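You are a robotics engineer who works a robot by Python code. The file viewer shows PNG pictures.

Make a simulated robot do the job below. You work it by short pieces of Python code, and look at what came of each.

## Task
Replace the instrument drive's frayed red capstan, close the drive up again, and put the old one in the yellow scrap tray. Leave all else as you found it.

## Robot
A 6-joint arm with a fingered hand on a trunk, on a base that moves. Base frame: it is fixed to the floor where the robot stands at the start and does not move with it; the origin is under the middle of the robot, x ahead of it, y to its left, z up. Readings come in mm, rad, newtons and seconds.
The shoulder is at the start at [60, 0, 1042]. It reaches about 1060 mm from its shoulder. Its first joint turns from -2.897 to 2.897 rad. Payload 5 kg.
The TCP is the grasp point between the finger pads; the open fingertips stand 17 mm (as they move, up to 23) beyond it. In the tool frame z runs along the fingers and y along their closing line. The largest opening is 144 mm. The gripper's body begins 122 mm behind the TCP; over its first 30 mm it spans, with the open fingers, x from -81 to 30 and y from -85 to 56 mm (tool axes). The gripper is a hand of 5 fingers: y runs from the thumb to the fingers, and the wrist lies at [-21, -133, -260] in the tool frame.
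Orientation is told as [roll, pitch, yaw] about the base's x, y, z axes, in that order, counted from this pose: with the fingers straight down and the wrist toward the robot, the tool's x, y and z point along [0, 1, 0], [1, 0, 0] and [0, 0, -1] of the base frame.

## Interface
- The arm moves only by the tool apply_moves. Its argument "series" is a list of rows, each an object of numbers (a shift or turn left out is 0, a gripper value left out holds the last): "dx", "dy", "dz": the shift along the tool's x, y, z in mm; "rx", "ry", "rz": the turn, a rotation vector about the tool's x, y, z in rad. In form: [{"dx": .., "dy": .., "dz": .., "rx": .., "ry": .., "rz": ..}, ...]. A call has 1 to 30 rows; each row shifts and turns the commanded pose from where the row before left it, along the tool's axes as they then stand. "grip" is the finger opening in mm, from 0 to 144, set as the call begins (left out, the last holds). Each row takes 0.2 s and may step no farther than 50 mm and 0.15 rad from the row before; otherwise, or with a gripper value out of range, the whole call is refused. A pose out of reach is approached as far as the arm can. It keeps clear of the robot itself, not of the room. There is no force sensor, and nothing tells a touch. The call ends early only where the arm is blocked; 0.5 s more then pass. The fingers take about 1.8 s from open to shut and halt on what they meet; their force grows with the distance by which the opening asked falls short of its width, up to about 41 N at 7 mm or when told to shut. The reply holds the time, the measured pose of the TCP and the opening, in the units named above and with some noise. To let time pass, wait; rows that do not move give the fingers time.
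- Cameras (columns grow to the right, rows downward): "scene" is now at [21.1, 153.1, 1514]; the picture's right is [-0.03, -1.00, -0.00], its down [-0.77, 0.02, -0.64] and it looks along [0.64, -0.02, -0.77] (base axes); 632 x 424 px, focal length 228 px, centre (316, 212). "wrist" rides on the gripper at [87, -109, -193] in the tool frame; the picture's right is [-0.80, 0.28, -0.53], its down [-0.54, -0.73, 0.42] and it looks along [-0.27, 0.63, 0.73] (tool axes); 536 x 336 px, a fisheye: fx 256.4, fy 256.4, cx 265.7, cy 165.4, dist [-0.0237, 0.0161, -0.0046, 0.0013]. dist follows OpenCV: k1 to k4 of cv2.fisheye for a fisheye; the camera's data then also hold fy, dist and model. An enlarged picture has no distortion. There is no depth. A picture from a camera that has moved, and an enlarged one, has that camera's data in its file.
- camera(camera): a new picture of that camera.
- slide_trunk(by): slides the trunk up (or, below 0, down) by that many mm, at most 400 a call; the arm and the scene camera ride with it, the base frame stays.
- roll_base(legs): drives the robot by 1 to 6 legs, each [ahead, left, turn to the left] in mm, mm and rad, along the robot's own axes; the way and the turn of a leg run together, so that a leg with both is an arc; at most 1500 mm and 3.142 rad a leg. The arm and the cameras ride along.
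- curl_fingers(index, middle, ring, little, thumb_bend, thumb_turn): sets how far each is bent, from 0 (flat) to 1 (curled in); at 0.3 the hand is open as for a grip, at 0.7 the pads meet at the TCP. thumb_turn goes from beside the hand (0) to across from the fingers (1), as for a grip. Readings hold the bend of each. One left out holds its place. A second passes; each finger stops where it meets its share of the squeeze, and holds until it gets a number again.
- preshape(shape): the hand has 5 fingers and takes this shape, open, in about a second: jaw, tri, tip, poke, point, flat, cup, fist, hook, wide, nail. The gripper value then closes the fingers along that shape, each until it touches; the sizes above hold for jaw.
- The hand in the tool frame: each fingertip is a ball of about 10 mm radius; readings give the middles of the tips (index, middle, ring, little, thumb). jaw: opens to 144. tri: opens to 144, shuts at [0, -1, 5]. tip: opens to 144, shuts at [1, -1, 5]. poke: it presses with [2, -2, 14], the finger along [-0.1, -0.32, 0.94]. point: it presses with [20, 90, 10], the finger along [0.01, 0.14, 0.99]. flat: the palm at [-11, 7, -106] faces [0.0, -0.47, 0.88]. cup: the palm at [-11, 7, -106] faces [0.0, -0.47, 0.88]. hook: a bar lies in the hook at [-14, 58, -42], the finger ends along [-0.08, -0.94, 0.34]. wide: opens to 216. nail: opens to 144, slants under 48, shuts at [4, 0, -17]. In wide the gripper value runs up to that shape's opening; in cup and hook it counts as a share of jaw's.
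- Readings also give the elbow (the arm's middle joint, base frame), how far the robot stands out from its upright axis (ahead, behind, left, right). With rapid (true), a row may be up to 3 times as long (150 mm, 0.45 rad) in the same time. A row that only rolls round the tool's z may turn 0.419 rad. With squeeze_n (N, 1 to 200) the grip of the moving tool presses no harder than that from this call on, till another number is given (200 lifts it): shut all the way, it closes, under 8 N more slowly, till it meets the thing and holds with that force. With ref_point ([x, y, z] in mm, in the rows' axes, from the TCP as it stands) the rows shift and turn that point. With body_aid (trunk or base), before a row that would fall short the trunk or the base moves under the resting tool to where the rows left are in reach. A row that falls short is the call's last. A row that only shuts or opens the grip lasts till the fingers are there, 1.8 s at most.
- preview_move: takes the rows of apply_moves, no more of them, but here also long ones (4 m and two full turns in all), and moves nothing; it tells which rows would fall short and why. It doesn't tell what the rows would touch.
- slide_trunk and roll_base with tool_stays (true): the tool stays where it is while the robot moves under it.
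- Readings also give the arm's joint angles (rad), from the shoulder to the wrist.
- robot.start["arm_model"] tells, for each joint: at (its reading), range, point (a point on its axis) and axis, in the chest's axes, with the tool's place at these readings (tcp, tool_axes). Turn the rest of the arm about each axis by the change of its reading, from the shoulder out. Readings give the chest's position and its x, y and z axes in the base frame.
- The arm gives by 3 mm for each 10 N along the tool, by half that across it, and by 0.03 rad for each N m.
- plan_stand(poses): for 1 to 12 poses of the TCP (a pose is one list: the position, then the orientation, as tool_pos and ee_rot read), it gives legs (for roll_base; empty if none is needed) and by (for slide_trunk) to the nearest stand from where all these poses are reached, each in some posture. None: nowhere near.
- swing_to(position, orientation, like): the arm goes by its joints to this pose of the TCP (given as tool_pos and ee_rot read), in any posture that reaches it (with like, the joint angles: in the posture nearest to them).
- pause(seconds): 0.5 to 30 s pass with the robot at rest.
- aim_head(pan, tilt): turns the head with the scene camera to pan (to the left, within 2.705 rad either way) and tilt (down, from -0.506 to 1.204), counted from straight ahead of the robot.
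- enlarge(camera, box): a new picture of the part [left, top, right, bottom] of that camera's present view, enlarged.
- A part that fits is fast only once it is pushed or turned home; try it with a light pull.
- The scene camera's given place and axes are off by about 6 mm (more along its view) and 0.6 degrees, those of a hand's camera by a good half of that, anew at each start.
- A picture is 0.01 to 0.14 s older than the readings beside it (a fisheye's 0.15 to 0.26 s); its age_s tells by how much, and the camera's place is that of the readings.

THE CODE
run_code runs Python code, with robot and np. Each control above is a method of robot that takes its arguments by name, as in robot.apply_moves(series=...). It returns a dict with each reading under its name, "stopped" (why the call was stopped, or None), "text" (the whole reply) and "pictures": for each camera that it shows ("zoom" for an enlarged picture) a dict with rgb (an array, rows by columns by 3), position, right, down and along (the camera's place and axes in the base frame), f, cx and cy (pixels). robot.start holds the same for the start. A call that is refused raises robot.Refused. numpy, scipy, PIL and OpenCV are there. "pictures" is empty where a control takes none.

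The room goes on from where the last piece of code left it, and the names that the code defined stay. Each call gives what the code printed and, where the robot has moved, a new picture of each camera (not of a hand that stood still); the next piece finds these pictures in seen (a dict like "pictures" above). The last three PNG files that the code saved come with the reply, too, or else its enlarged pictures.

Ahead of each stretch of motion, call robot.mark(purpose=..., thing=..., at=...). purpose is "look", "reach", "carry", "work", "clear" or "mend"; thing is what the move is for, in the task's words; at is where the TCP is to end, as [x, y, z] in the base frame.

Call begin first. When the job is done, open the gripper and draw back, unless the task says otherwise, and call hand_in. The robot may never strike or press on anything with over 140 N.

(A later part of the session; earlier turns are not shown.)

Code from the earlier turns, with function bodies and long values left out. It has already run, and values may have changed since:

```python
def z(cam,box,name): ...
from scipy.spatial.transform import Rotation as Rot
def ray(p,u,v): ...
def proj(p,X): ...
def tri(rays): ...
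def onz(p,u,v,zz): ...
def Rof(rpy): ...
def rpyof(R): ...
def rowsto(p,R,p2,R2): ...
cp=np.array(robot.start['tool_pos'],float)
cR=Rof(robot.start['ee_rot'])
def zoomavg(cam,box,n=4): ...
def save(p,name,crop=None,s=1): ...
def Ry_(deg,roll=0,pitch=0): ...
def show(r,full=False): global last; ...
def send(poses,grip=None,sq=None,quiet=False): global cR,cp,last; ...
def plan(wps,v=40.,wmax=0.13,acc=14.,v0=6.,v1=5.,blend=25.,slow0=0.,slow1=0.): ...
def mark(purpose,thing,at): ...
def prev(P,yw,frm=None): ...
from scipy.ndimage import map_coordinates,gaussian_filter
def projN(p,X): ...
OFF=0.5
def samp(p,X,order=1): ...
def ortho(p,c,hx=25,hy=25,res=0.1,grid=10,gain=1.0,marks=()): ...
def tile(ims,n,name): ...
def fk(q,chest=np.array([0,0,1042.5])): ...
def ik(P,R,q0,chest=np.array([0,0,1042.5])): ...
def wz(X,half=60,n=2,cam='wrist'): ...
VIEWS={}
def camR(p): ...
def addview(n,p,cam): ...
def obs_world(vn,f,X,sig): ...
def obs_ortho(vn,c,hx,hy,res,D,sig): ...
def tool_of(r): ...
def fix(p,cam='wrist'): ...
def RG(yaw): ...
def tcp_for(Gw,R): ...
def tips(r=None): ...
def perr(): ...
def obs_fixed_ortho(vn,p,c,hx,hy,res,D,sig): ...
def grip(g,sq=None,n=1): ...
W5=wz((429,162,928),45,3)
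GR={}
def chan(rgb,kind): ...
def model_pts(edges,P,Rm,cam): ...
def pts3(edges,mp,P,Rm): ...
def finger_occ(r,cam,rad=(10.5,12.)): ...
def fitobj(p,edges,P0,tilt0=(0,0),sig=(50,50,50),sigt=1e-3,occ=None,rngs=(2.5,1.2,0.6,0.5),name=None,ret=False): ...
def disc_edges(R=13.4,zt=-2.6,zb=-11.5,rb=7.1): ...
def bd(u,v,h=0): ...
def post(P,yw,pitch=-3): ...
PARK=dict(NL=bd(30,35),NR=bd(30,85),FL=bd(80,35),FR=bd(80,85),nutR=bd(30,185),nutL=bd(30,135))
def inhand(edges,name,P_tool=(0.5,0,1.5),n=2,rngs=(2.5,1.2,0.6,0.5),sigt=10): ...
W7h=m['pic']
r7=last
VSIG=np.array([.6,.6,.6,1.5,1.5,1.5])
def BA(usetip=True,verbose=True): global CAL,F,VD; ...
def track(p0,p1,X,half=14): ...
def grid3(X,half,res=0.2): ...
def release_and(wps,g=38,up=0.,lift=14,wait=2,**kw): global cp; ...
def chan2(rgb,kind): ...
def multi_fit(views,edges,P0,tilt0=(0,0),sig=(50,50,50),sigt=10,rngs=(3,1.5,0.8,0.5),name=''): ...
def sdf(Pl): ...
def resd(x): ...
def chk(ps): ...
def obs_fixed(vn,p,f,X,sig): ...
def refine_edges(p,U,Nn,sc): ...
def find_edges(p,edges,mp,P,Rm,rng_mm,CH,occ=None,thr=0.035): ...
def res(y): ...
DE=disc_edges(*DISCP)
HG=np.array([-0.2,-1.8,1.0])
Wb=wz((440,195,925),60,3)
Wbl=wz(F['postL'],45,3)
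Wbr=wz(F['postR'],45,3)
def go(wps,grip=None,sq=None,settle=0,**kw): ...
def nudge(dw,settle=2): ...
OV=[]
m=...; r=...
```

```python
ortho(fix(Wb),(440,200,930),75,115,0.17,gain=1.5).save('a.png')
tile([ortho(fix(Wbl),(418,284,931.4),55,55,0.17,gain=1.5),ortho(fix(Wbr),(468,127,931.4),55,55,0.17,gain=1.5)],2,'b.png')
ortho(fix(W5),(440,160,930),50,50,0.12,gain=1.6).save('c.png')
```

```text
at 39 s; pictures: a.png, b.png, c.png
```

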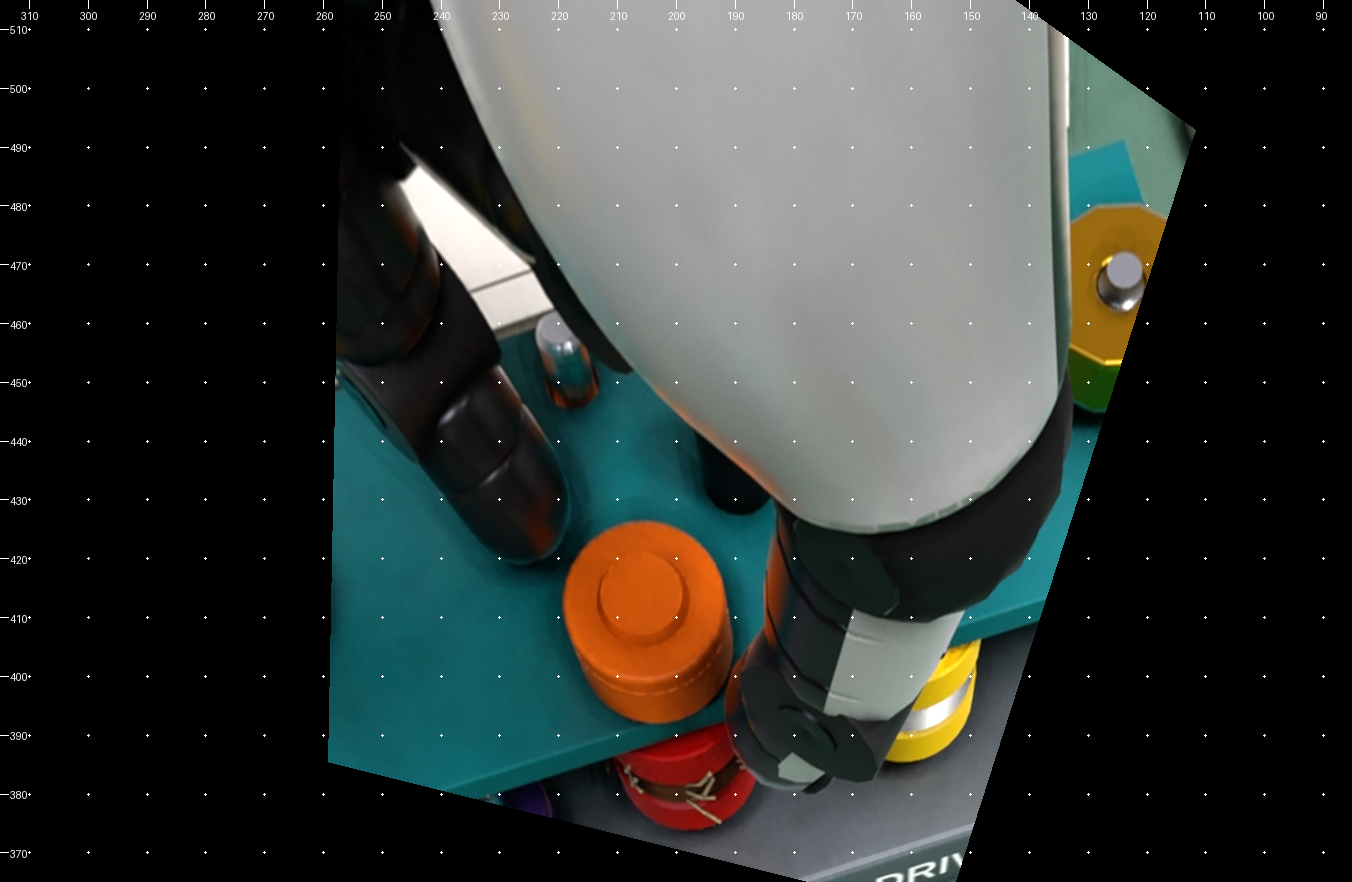

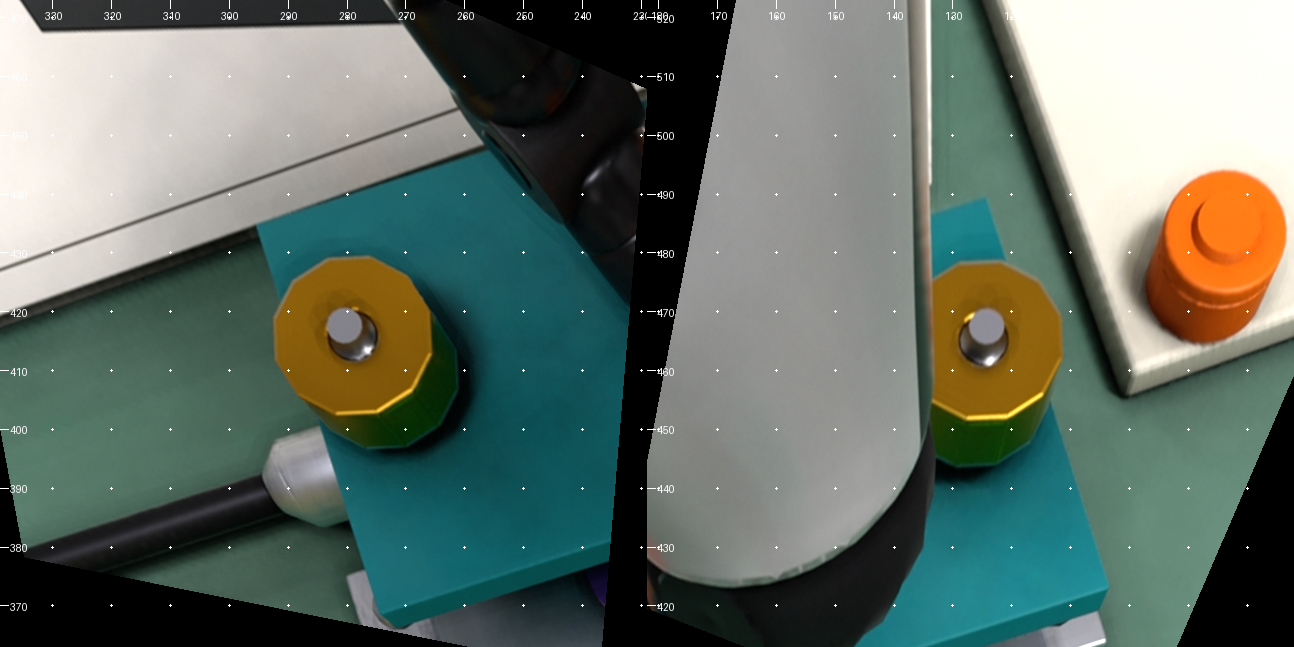

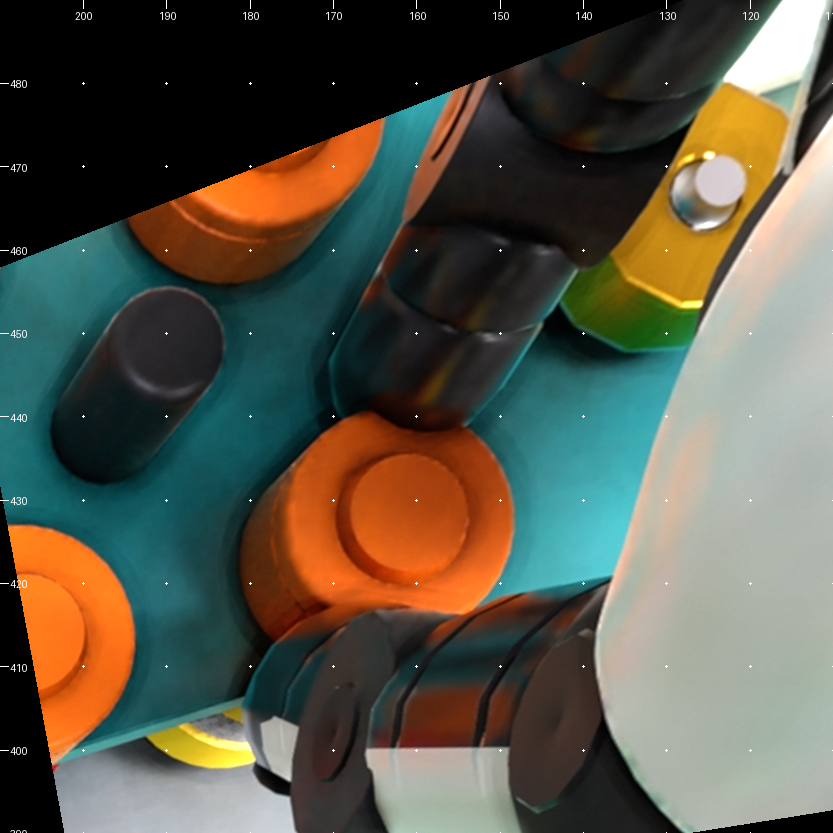

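```python
addview('Wb',Wb,'wrist');addview('W5',W5,'wrist');addview('Wfl',GR['FL']['m']['pic'],'wrist')
for vn,p,f in [('Wb',Wb,'NL'),('W5',W5,'NR'),('Wfl',GR['FL']['m']['pic'],'FL')]:
    x,info=fitobj(fix(p),DE,F[f],sig=(50,50,.05),rngs=(4,2,1,.8));obs_fixed(vn,p,f,x[:3],0.15);print(x,info)
obs_fixed_ortho('Wb',Wb,(440,200,930),75,115,0.17,dict(postR=(1124,270),pfr=(1123,141)),0.3)
obs_fixed_ortho('Wb',Wbl,(418,284,931.4),55,55,0.17,dict(postL=(344,326),pfl=(257,226),pnl=(382,615)),0.3)
obs_fixed_ortho('Wb',Wbr,(468,127,931.4),55,55,0.17,dict(pnr=(1108-647,588),bnl=(1128-647,380)),0.4)
obs_fixed_ortho('W5',W5,(440,160,930),50,50,0.12,dict(postR=(721,180),knob=(169,342)),0.25)
STALE={'W1':[2.5]*3+[5]*3,'W2':[2.5]*3+[5]*3,'W3':[2]*3+[3]*3,'W4':[2]*3+[8]*3,'Wa':[2.5]*3+[3]*3,'W9':[2]*3+[2]*3,'W7':[1]*3+[2]*3}
def setsig():
    global VSIG
    VSIG=np.array([STALE.get(v,[.6,.6,.6,1.5,1.5,1.5]) for v in VIEWS])
setsig();BA()
```

```text
[414.12 205.97 929.82  -0.    -0.  ] {'n': 146, 'med': np.float64(0.030550339648722388)}
[428.56 160.87 929.85  -0.    -0.  ] {'n': 125, 'med': np.float64(0.04840550415524512)}
[461.63 223.02 929.81   0.     0.  ] {'n': 126, 'med': np.float64(0.05103262152660801)}
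cost 33.259297041131596 n 105
wrist [ 1.52 -0.82  4.61 -2.14 -3.32  2.8 ] [0.96 0.91 1.47 2.1  1.9  1.87]
scene [  0.67  -1.68 -11.41   1.69  -3.18   0.12] [2.   2.16 2.56 2.85 2.82 2.71]
S0 [ 0.01 -0.04 -0.08  0.08 -0.14  0.01] world [-0.03 -0.01  0.09]
W0 [ 0.11 -0.55 -0.07  0.47  0.16  0.43] world [0.39 0.23 0.34]
W1 [-0.37 -0.28  1.82 -1.52  0.12 -5.55] world [ 1.17 -0.43 -1.4 ]
W2 [-0.09  0.25 -0.32  2.27 -1.    0.18] world [-0.35  0.22  0.08]
W3 [ 0.44 -0.18  0.31 -0.    0.18  0.33] world [ 0.23 -0.51  0.11]
W7 [ 0.91  1.2   0.04 -1.16  0.05 -0.11] world [-1.12 -1.01 -0.08]
W4 [ 0.2   0.62  1.21 -2.91  0.33  3.24] world [ 0.21 -0.9  -1.02]
Wa [ 2.87  1.85  0.22 -0.98  0.27 -0.14] world [ 2.38 -2.4   0.58]
W9 [ 1.16  0.97 -0.18 -0.23  0.26 -0.06] world [-1.05 -1.05  0.32]
Wb [ 0.11 -0.14  0.    0.15  0.32  0.34] world [0.09 0.09 0.12]
W5 [-0.48  0.62 -0.11 -0.79 -0.83 -0.1 ] world [-0.59  0.23 -0.47]
Wfl [-0.18 -0.36  0.07  0.53 -0.26  0.07] world [0.37 0.18 0.01]
FL [463.9  223.57 929.49] [0.74 0.75 1.66]
FR [478.55 177.86 929.5 ] [0.75 0.73 1.66]
NL [414.51 207.89 929.48] [0.71 0.71 1.66]
NR [429.15 162.13 929.5 ] [0.7  0.7  1.66]
bfl [734.35 146.52 857.  ] [1.38 1.1  1.85]
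bfr [820.2  -93.06 856.95] [1.64 1.21 1.84]
bnl [532.06  75.21 856.77] [0.87 0.79 1.81]
bnr [ 618.42 -164.96  856.91] [1.31 1.08 1.85]
cap [700.03   0.12 884.18] [1.23 0.99 1.88]
knob [446.81 192.84 934.03] [0.73 0.71 1.72]
p1 [666.72  94.22 867.11] [1.08 0.91 1.83]
p2 [683.5   47.2  867.12] [1.12 0.94 1.83]
p4 [717.27 -47.12 867.09] [1.24 1.03 1.84]
p5 [734.   -94.06 867.1 ] [1.33 1.09 1.84]
p6 [783.01 -76.64 867.09] [1.44 1.13 1.84]
pfl [449.32 308.52 914.46] [0.87 0.92 1.7 ]
pfr [508.27 122.59 914.44] [0.78 0.73 1.7 ]
pnl [377.21 285.44 914.39] [0.79 0.87 1.7 ]
pnr [436.43  99.97 914.43] [0.72 0.7  1.7 ]
postL [418.15 282.29 931.08] [0.78 0.85 1.68]
postR [467.71 126.36 931.07] [0.73 0.7  1.68]
[('W0', 'pfr', np.float64(2.2)), ('Wa', 'pnl', np.float64(3.1))]
at 39 s; pictures: none, as the robot has not moved
```

```python
b0=F['bnl'].copy();ev=F['bnr']-F['bnl'];ev[2]=0;ev/=np.linalg.norm(ev);eu=np.array([-ev[1],ev[0],0])
def uvh(P): P=np.array(P[:3]);return np.array([(P-b0)@eu,(P-b0)@ev,P[2]-b0[2]])
OV=[]
for nm,p,r_,P in [('NR grip',W5,GR['NR']['r'],F['NR']),('NL grip',GR['NL']['m']['pic'],GR['NL']['r'],F['NL']),('NL up',m['pic'],last,F['NL']+[0,0,30]),('NR board',W7h,r7,(588,5,875))]:
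    q=fix(p);x,info=fitobj(q,DE,P,sigt=10,occ=finger_occ(r_,q['position']),name=nm);tp,tR=tool_of(r_);print(nm,x,uvh(x),'in tool',tR.T@(x[:3]-tp),'tips',r_['fingertips'][0],r_['fingertips'][4])
    if nm=='NL up': H=tR.T@(x[:3]-tp)
x,info=fitobj(fix(Wbr),DE,(551,58,870),rngs=(5,2.5,1.2,.8));print('FL parked',x,uvh(x),info)
PARK.update(FL=np.r_[x[:2],b0[2]],NR=bd(30,86),NL=bd(13,56),FR=bd(13,124),nutR=bd(13,160),nutL=bd(13,196))
R=RG(48);tgt=PARK['NL']+[0,0,13.6+3.0]-R@H
mark('carry','near left orange disc to the white board',tgt)
r=go([(np.array([520,75,962.]),R),(tgt+[0,0,48],R),(tgt+[0,0,1.5],R)],v=34,v0=8,v1=3,slow1=4,blend=25,settle=2);tips()
OV=[];m=inhand(DE,'NL set',H);print(uvh(m['x']));save(m['pic'],'a.png',s=1.5);tile(OV,1,'b.png')
```

```text
NR grip [430.31 161.41 929.4   -0.1   -0.22] [ -66.58 -115.55   72.63] in tool [-0.2   0.29  1.32] tips [3.3, 19.1, 6.1] [0.6, -23.8, 4.1]
NL grip [414.64 207.95 928.77  -0.24   0.13] [ -65.58 -164.64   72.  ] in tool [ 0.86 -0.56  1.7 ] tips [0.7, 19.9, 6.2] [-0.2, -22.4, 4.0]
NL up [412.81 209.08 958.9   -0.28   1.14] [ -66.91 -166.32  102.14] in tool [1.82 0.01 1.09] tips [3.8, 20.2, 5.9] [1.2, -21.6, 3.8]
NR board [589.73   4.75 874.09  -0.38   0.07] [30.43 85.82 17.32] in tool [0.31 0.21 2.52] tips [0.2, 18.9, 4.9] [-0.8, -23.8, 3.2]
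FL parked [552.84  57.71 870.83  -0.    -0.  ] [13.64 23.5  14.06] {'n': 121, 'med': np.float64(0.06231589895884171)}
t=42.0 pos=[566.2  25.2 874.6] cmd=[564.55  25.64 875.96] err=[ 1.65 -0.44 -1.36] yaw=48.0 rerr=[ 0.12 -0.18 -0.05] open=20.6 stopped=None
index [577.11  42.96 869.84] thumb [547.64  12.23 869.65] mid [562.38  27.6  869.74] | tool [ 3.8 20.2  5.9] [  5.1 -22.3   3.7]
NL set world [565.65  28.69 867.59  11.93 -30.82] tool [2.75 1.83 7.12] {'n': 69, 'med': np.float64(0.20751499123732298)}
[15.87 55.14 10.82]
at 42 s; pictures: scene, wrist, a.png, b.png
```

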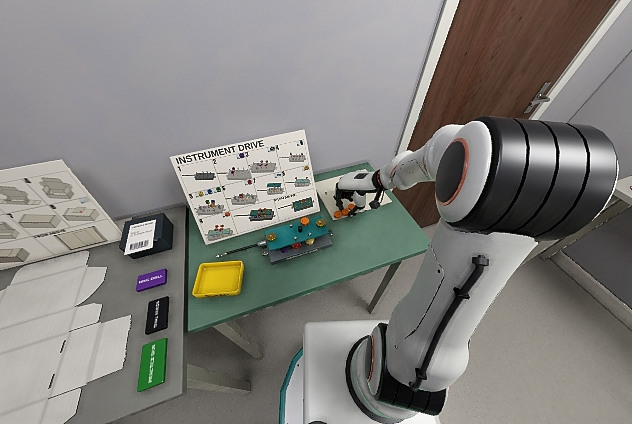

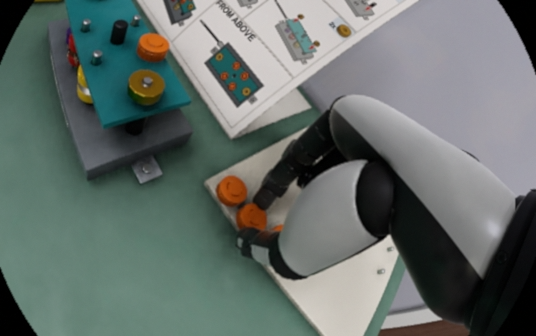

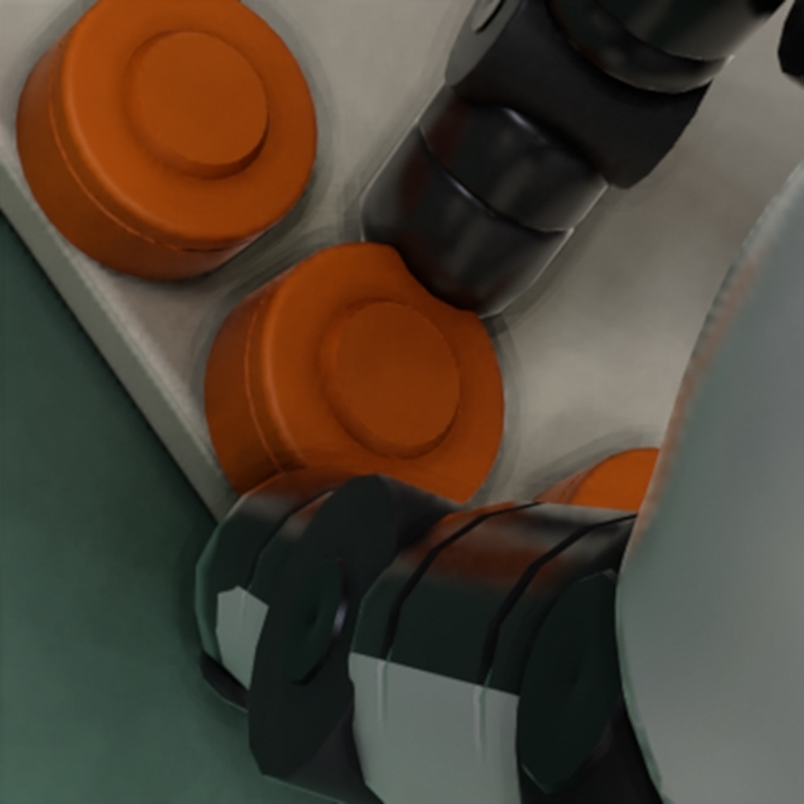

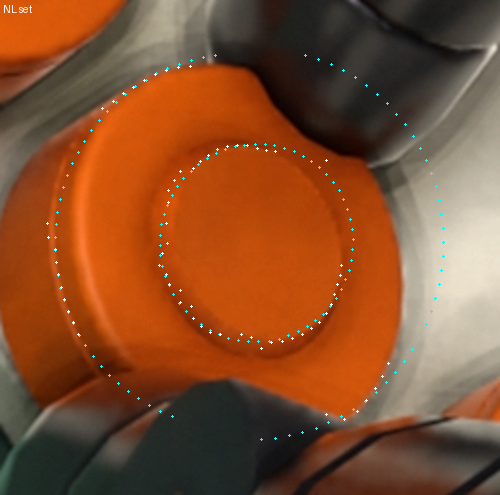

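```python
def coarse(p,edges,P,occ=None,rad=6,step=0.5):
    CH={c:chan(p['rgb'],c) for c in {e[3] for e in edges}}
    mp=[m_ for m_ in model_pts(edges,P,np.eye(3),p['position'])]
    X,T,N=pts3(edges,mp,P,np.eye(3));keep=np.array([not(occ and occ(x)) for x in X])
    chs=np.array([edges[m_[0]][3] for m_ in mp]);best=(-1e9,None)
    g=np.arange(-rad,rad+.01,step);D=np.array([(a,b,0) for a in g for b in g]);sc=np.zeros(len(D))
    for c in CH:
        k=keep&(chs==c)
        if not k.any(): continue
        vals=[]
        for sg in(-0.5,0.5):
            uv=projN(p,D[:,None,:]+(X[k]+sg*N[k])[None])-OFF;vals.append(map_coordinates(CH[c],[uv[...,1],uv[...,0]],order=1,mode='nearest'))
        sc+=np.clip(vals[0]-vals[1],-0.1,0.4).sum(1)
    return P+D[np.argmax(sc)]
def locate(q,edges,P,occ=None,name=None,sigt=1e-3,sigz=50,rad=6):
    P1=coarse(q,edges,np.array(P,float),occ,rad)
    x,info=fitobj(q,edges,P1,sig=(50,50,sigz),sigt=1e-3,occ=occ,rngs=(1.5,1.0) if sigt>0.01 else (1.5,1,.8),name=None if sigt>0.01 else name)
    if sigt>0.01: x,info=fitobj(q,edges,x[:3],sig=(50,50,sigz),sigt=sigt,occ=occ,rngs=(1.5,1.0,.8),name=name)
    return x,info
def inhand(edges,name,P_tool=(0.5,0,1.5),n=2,sigt=10,rad=6,pic=None):
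    tp,tR=tool_of(last);P=tp+tR@np.array(P_tool,float)
    p=pic or wz(P+[0,0,-5],42,n);q=fix(p)
    x,info=locate(q,edges,P,finger_occ(last,q['position']),name,sigt,rad=rad)
    h=tR.T@(x[:3]-tp);ax=tR.T@Rot.from_rotvec(np.radians([x[3],x[4],0])).apply([0,0,1.])
    print(name,'world',x,'tool',h,'n',info['n'],'med %.3f'%info['med']);return dict(x=x,h=h,ax=ax,pic=p,info=info)
OV=[];m=inhand(DE,'NL set',H,pic=m['pic']);print(uvh(m['x']))
x,info=locate(fix(m['pic']),DE,PARK['FL']+[0,0,14],name='FL');print(x,uvh(x),info);tile(OV,2,'b.png')
```

```text
NL set world [562.52  27.88 871.89   1.75   1.14] tool [ 4.53 -0.62  2.67] n 112 med 0.075
[12.65 54.84 15.12]
[552.3   58.81 870.72   0.     0.  ] [13.5  22.28 13.95] {'n': 133, 'med': np.float64(0.05609473971097486)}
at 42 s; pictures: b.png
```

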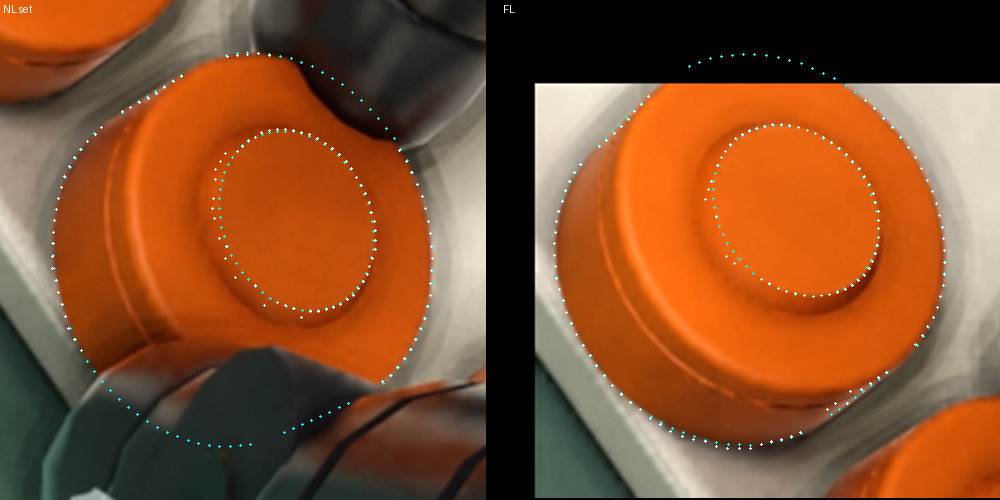

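```python
send([(cp+[0,0,-1.2],cR)])
mark('clear','near left orange disc on the white board',cp+[0,0,40])
release_and([(cp+[0,0,40],cR)],up=0.3,v1=14)
R=Ry_(40,pitch=1);HFR=np.array([0.5,-0.2,2.8]);tgt=F['FR']-R@HFR
mark('reach','far right orange disc',tgt)
r=go([(np.array([552,50,968.]),R),(tgt+[0,0,38],R),(tgt+[0,0,4],R)],v=34,v0=14,v1=4,slow1=4,blend=20,settle=2);tips()
OV=[];m=inhand(DE,'FR open',HFR+[0,0,4],sigt=1e-3);save(m['pic'],'a.png',s=1.5);tile(OV,1,'b.png')
```

```text
t=42.5 pos=[566.1  25.4 874.2] cmd=[564.55  25.64 874.76] err=[ 1.55 -0.24 -0.56] yaw=48.0 rerr=[ 0.12 -0.18 -0.05] open=20.6 stopped=None
t=44.9 pos=[564.1  24.5 914.1] cmd=[564.55  25.64 914.76] err=[-0.45 -1.14 -0.66] yaw=48.0 rerr=[ 0.08 -0.31 -0.05] open=39.8 stopped=None
t=47.3 pos=[478.3 179.  934.8] cmd=[479.06 177.64 936.29] err=[-0.76  1.36 -1.49] yaw=39.9 rerr=[-0.06  0.07 -0.12] open=39.8 stopped=None
index [500.67 198.21 928.44] thumb [455.4  160.   932.06] mid [478.04 179.1  930.25] | tool [ 0.4 29.6  5.8] [  0.1 -29.7   3.3]
FR open world [478.35 179.06 929.94  -0.     0.  ] tool [0.01 0.17 4.86] n 144 med 0.034
at 47 s; pictures: scene, wrist, a.png, b.png
```

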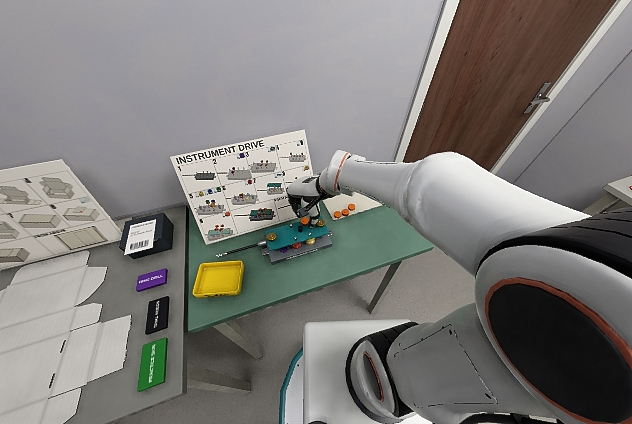

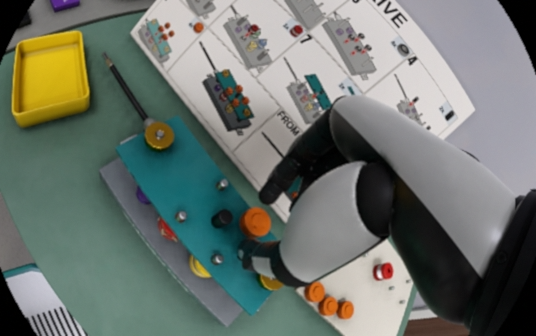

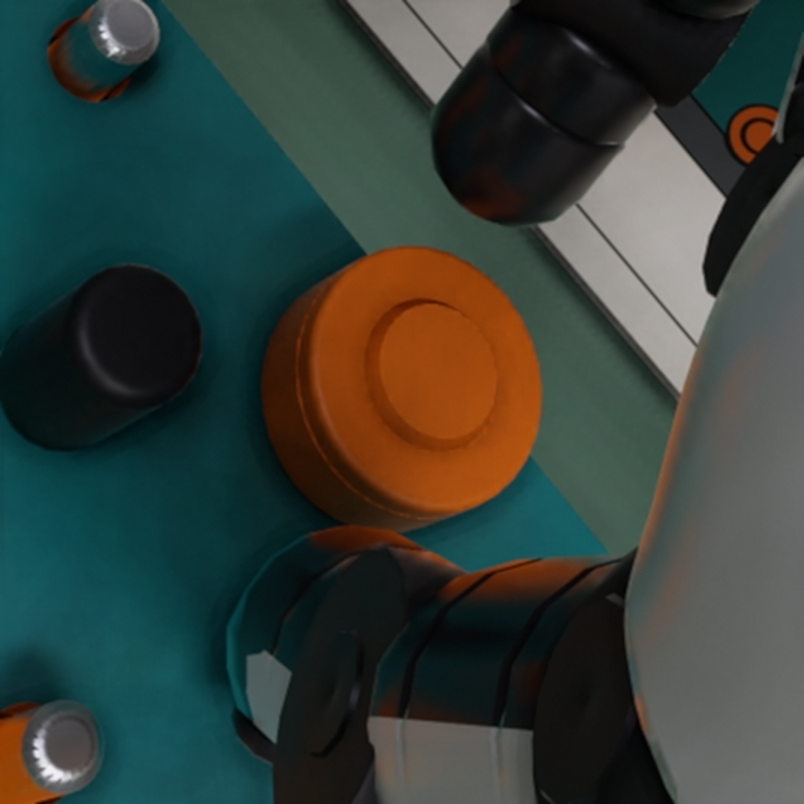

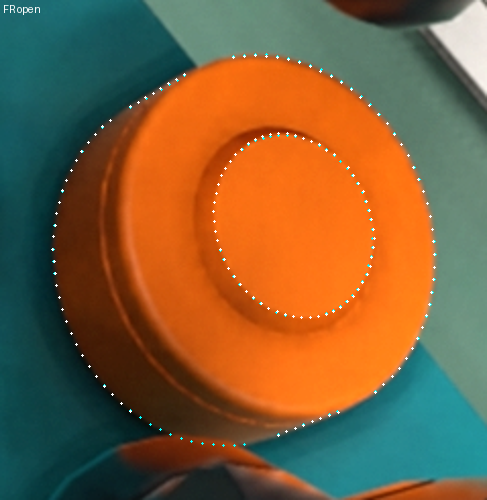

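```python
nudge(cR@(m['h']-np.array([0.5,-0.2,2.0])),settle=2);tips()
OV=[];m=inhand(DE,'FR open',HFR,sigt=1e-3)
if abs(m['h'][0]-0.5)<1.3 and m['h'][2]<3:
    mark('work','pull the far right orange disc off its shaft',cp+[0,0,30])
    grip(0,20)
    m=inhand(DE,'FR gripped',HFR);GR['FR']=dict(cp=cp.copy(),cR=cR.copy(),m=m,r=last)
    go([(cp+[0,0,6.5],cR)],v=2.5,v0=2.5,v1=2.5,settle=1);tips()
    m=inhand(DE,'FR pulled',HFR)
save(m['pic'],'a.png',s=1.5);tile(OV,3,'b.png')
```

```text
t=48.0 pos=[479.8 178.1 931.8] cmd=[479.62 177.47 933.43] err=[ 0.18  0.63 -1.63] yaw=39.8 rerr=[-0.18  0.04 -0.18] open=39.8 stopped=None
index [502.19 197.28 925.41] thumb [456.88 159.11 929.09] mid [479.54 178.19 927.25] | tool [ 0.4 29.6  5.8] [  0.1 -29.7   3.3]
FR open world [478.02 178.25 930.25  -0.     0.  ] tool [ 1.26 -1.24  1.57] n 143 med 0.036
t=49.5 pos=[478.7 177.2 933.3] cmd=[479.62 177.47 933.43] err=[-0.92 -0.27 -0.13] yaw=39.8 rerr=[-0.18  0.04 -0.18] open=23.5 stopped=None
index [494.39 190.4  928.09] thumb [462.47 163.14 930.03] mid [478.43 176.77 929.06] | tool [ 0.1 20.6  4.8] [ -0.4 -21.4   3.7]
FR gripped world [479.02 178.58 928.42  -0.     0.06] tool [0.87 1.23 4.85] n 116 med 0.034
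t=50.8 pos=[479.2 177.5 939.7] cmd=[479.62 177.47 939.93] err=[-0.42  0.03 -0.23] yaw=39.8 rerr=[ 0.   -0.18 -0.18] open=17.2 stopped=None
index [488.7  187.23 934.89] thumb [470.12 171.48 937.76] mid [479.41 179.36 936.33] | tool [ 1.4 13.6  4.6] [  1.2 -10.8   2.1]
FR pulled world [479.44 178.1  928.79  -0.2   -1.66] tool [ 0.33  0.73 10.9 ] n 47 med 0.025
at 51 s; pictures: scene, wrist, a.png, b.png
```

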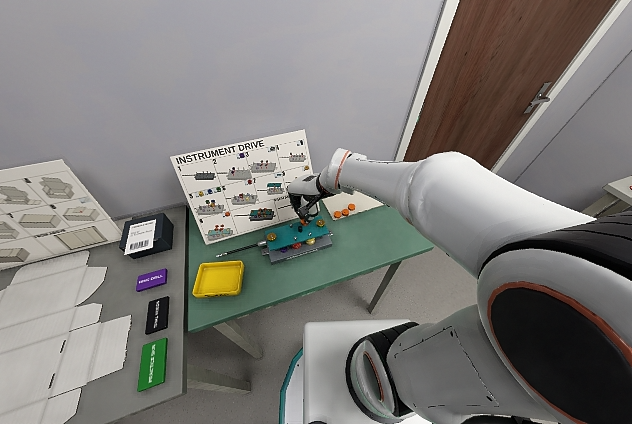

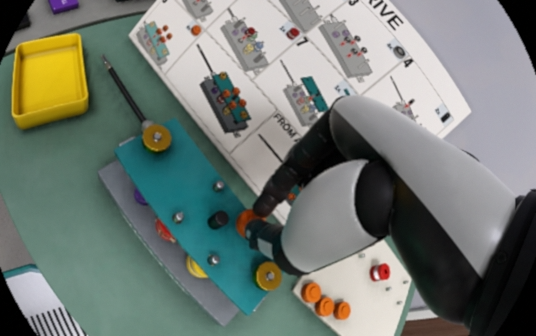

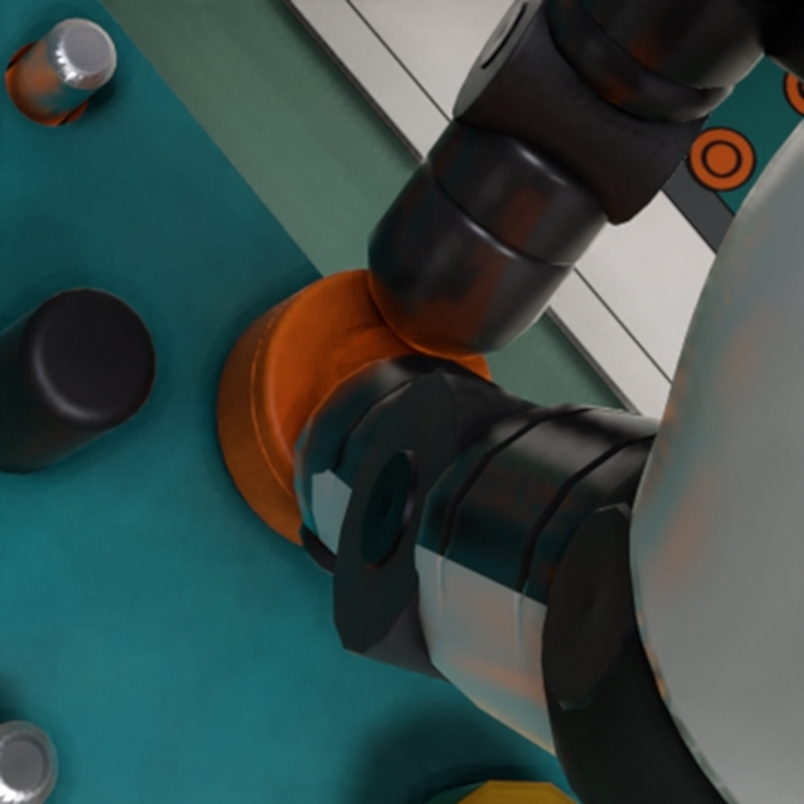

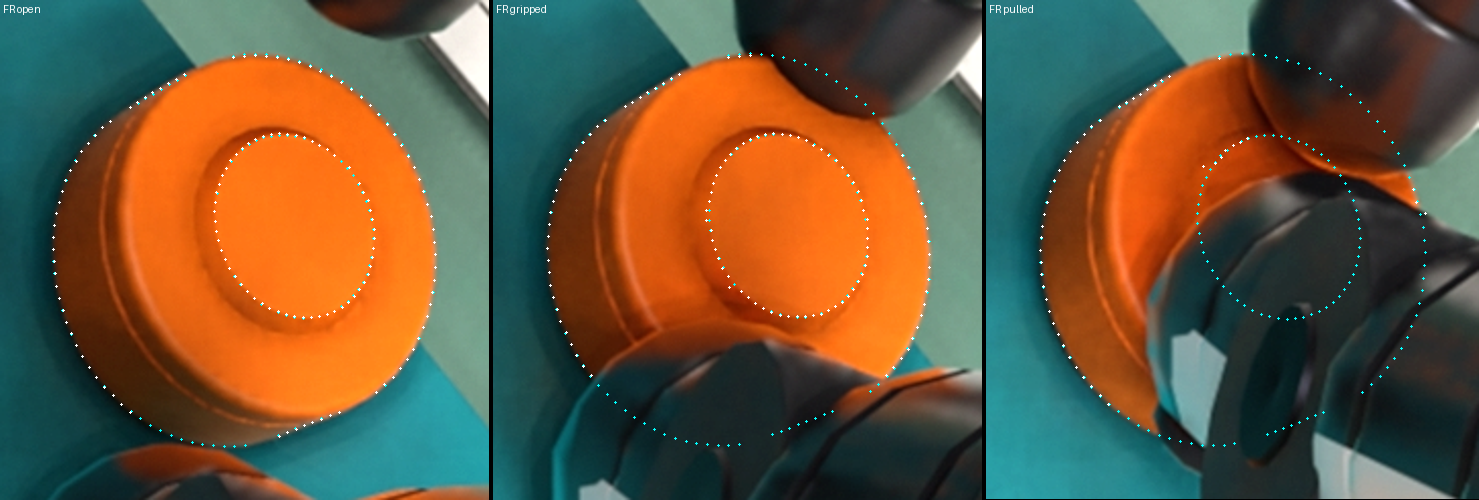

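```python
go([(cp+[0,0,4.0],cR)],v=2,v0=2,v1=2,settle=2,sq=25);tips()
OV=[];m=inhand(DE,'FR pulled',(0.3,0.7,12),sigt=3)
save(m['pic'],'a.png',s=1.5);tile(OV,1,'b.png')
A2=wz(F['FR'],25,3,cam='scene');save(A2,'c.png',s=2)
```

```text
t=52.1 pos=[479.5 177.  944.3] cmd=[479.62 177.47 943.93] err=[-0.12 -0.47  0.37] yaw=39.9 rerr=[-0.02  0.02 -0.12] open=1.4 stopped=None
index [488.13 186.3  937.77] thumb [470.23 170.04 940.21] mid [479.18 178.17 938.99] | tool [ 1.6 12.7  6.3] [  0.6 -11.5   4.3]
FR pulled world [480.17 179.13 927.83  -0.14  -0.48] tool [ 1.21  2.18 16.44] n 52 med 0.026
at 52 s; pictures: scene, wrist, a.png, b.png, c.png
```

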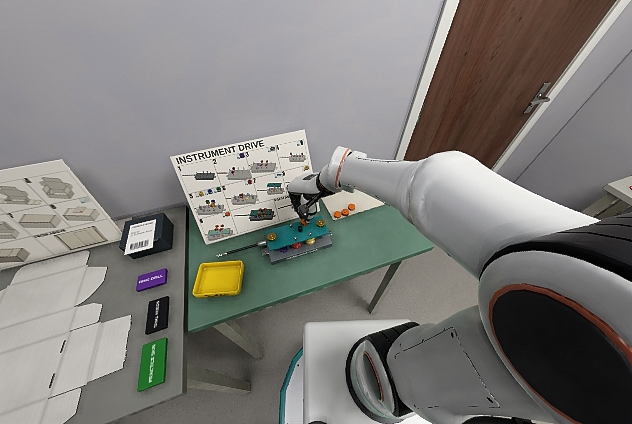

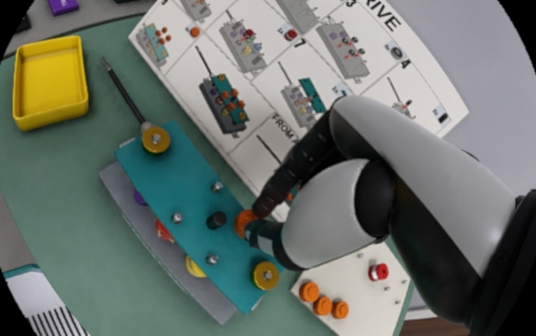

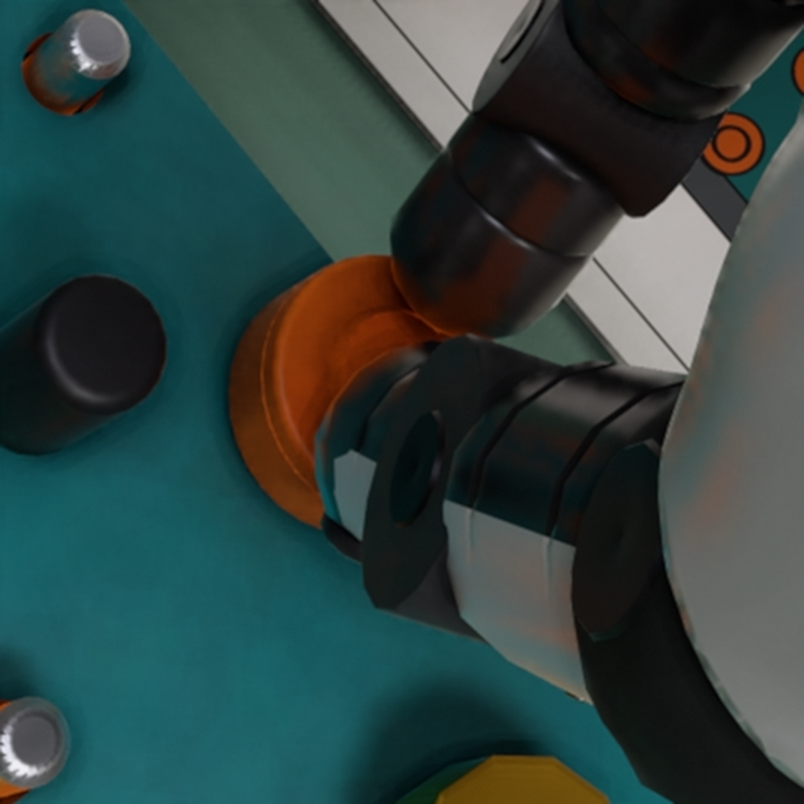

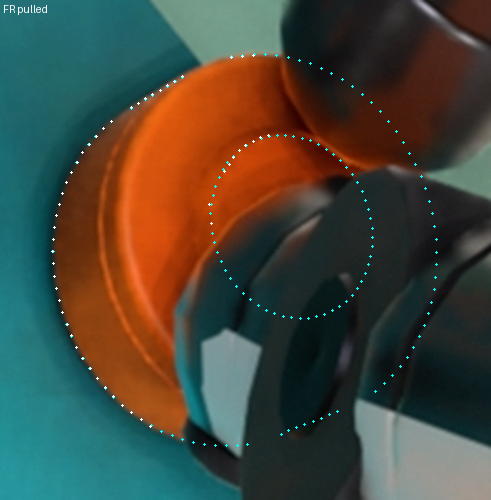

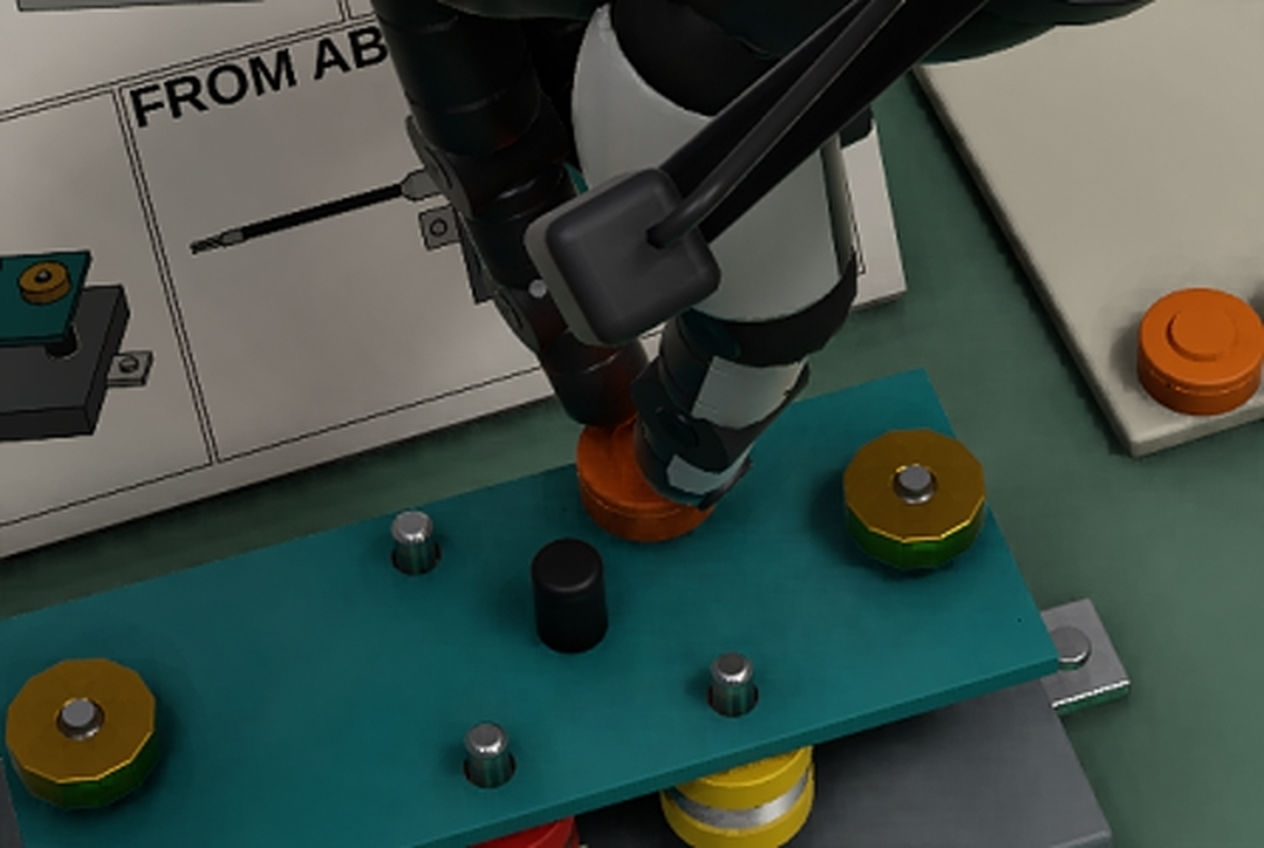

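```python
mark('mend','grip the far right orange disc anew, lower down',F['FR']+[0,0,-8])
go([(cp+[0,0,10],RG(40)if False else Ry_(40))],v=8,grip=30)
r=robot.preshape(shape='nail');show(r)
r=grip(38,n=1);print(r['text'])
r=robot.pause(seconds=0.5)
A1=wz(cp+[0,0,5],55,2);save(A1,'a.png',s=1.5)
A2=wz(cp,25,3,cam='scene');save(A2,'c.png',s=2)
```

```text
t=52.9 pos=[478.7 176.9 952.1] cmd=[479.62 177.47 953.93] err=[-0.92 -0.57 -1.83] yaw=39.8 rerr=[-0.36  0.07 -0.24] open=30.7 stopped=None
t=53.8 pos=[478.8 177.  951.9] cmd=[479.62 177.47 953.93] err=[-0.82 -0.47 -2.03] yaw=39.8 rerr=[-0.36  0.07 -0.24] open=133.4 stopped=None
t=56.0 pos=[478.8 177.  951.9] cmd=[479.62 177.47 953.93] err=[-0.82 -0.47 -2.03] yaw=39.8 rerr=[-0.36  0.07 -0.24] open=38.9 stopped=None
index [500.62 198.75 967.74] thumb [453.65 158.89 968.35] mid [477.13 178.82 968.04] | tool [  2.7  30.6 -16. ] [  2.1 -31.  -16.3]
t: 56.0
tool_pos: [478.8, 177.0, 951.9]
ee_rot: [-0.004, 0.005, 0.694]
opening: 38.9
shape: nail
bend: [0.7, 0.93, 0.95, 0.96, 0.48, 1.0]
fingertips: [[2.7, 30.6, -16.0], [-13.3, -6.0, -66.4], [-35.3, -10.8, -78.5], [-52.7, -12.4, -86.6], [2.1, -31.0, -16.3]]
joint angles: [-0.225, -0.195, 0.0, 2.321, 0.449, 0.579, -1.072]
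elbow: [32.5, -6.0, 1397.8]
joints allow a turn about the tool's z of: [0.0, -1.745]
trunk travel left (down, up): [-451.0, 139.0]
robot x, y, heading: [0.6, -1.0, 0.003]
stands out: [561.0, 319.0, 319.0, 319.0]
chest position: [0.3, 0.0, 1041.8]
chest axes: [[1.0, 0.0, -0.0004], [0.0, 1.0, -0.0007], [0.0004, 0.0007, 1.0]]
head pan, tilt: [-0.031, 0.874]
at 56 s; pictures: scene, wrist, a.png, c.png
```

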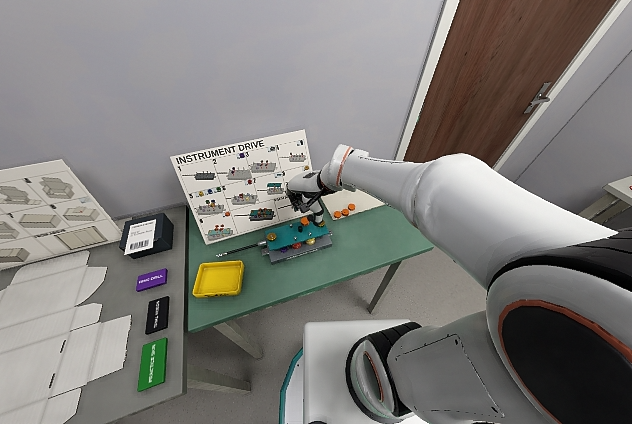

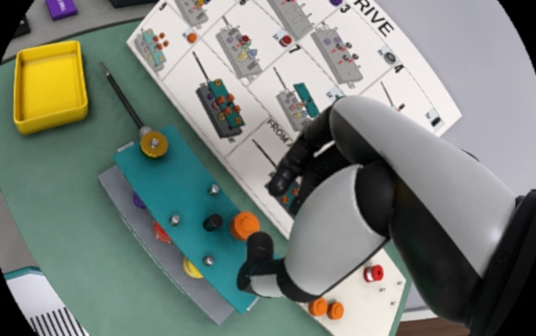

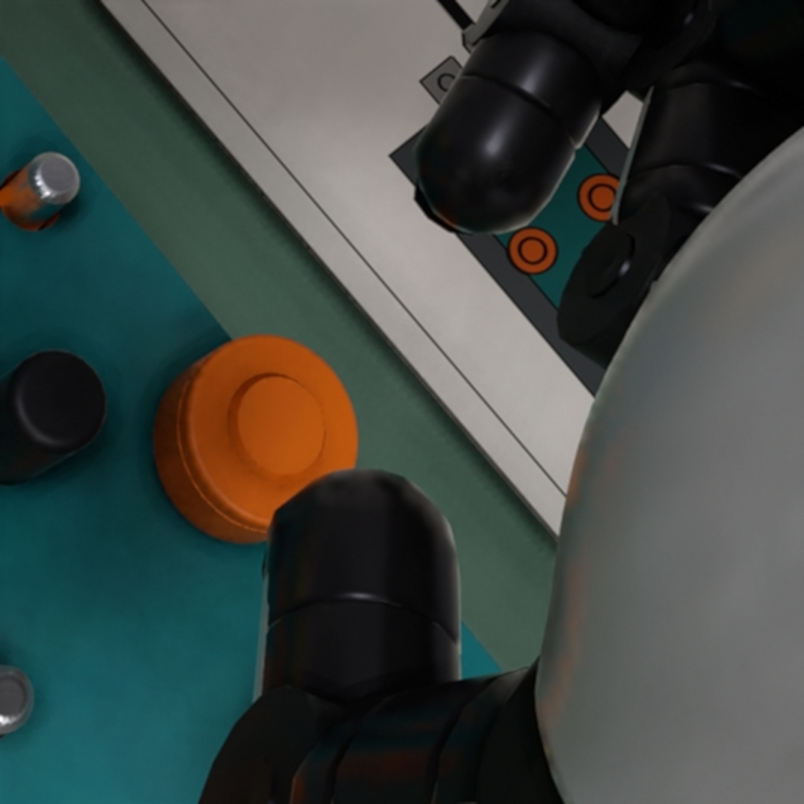

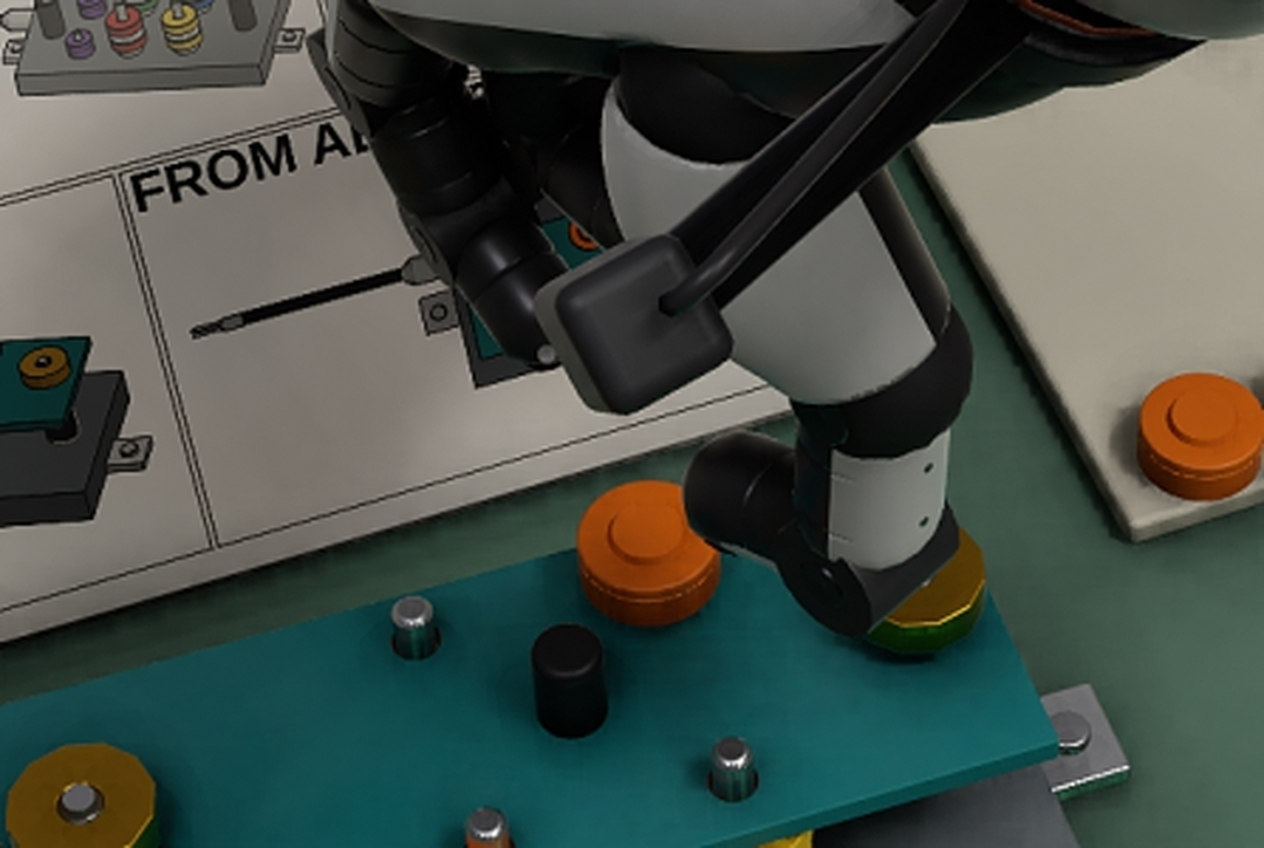

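```python
A3=zoomavg('wrist',[215,205,315,305],2);save(A3,'a.png',s=1.6)
tp,tR=tool_of(last)
q=fix(A3);q2=fix(A2,'scene')
for nm,i in(('index',0),('thumb',4)):
    X=tp+tR@np.array(last['fingertips'][i]);print(nm,projN(q,X)*1.6,projN(q2,X)*2,projN(fix(A1),X)*1.5)
```

```text
index [ 514.81 -126.37] [529.88 316.96] [474.51 167.67]
thumb [371.89 327.59] [742.28 503.16] [341.1  591.42]
at 56 s; pictures: a.png
```

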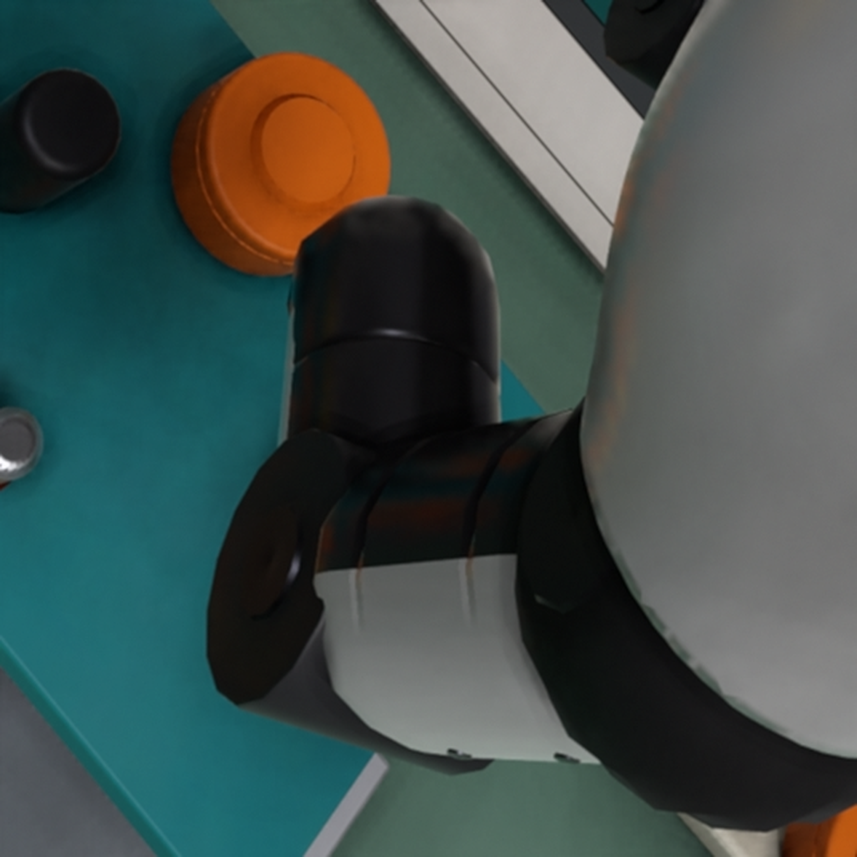

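```python
for nm,a,b in [('hub',(277,560),(829,589)),('corner',(237,704),(862,636)),('screw1',(460,753),(924,522)),('screw2',(570,757),(929,467))]:
    X,e=tri([ray(q,a[0]/1.6,a[1]/1.6),ray(q2,b[0]/2,b[1]/2)]);print(nm,tR.T@(X-tp),np.round(e,2))
print(q['position'],q2['position'])
# with x of the side face assumed
for nm,a in [('hub',(277,560)),('corner',(237,704)),('low1',(207,640)),('nailside',(288,305))]:
    o,d=ray(q,a[0]/1.6,a[1]/1.6);ol=tR.T@(o-tp);dl=tR.T@d
    print(nm,[ol+dl*(xx-ol[0])/dl[0] for xx in(10,12,14)])
```

```text
hub [  3.38 -56.04 -15.72] [0.35 0.35]
corner [  6.2  -69.85 -19.83] [1.21 1.21]
screw1 [ -7.23 -69.81 -39.71] [0. 0.]
screw2 [ -8.12 -69.95 -54.5 ] [0.08 0.08]
[ 344.79  175.86 1143.88] [  15.16  153.83 1523.73]
hub [array([ 10.  , -59.81, -29.4 ]), array([ 12.  , -61.02, -33.78]), array([ 14.  , -62.24, -38.16])]
corner [array([ 10.  , -72.1 , -30.96]), array([ 12.  , -72.98, -35.3 ]), array([ 14.  , -73.86, -39.64])]
low1 [array([ 10.  , -66.26, -20.33]), array([ 12.  , -67.3 , -24.96]), array([ 14.  , -68.33, -29.59])]
nailside [array([ 10.  , -31.27, -11.31]), array([ 12.  , -33.26, -16.18]), array([ 14.  , -35.24, -21.06])]
at 56 s; pictures: none, as the robot has not moved
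```

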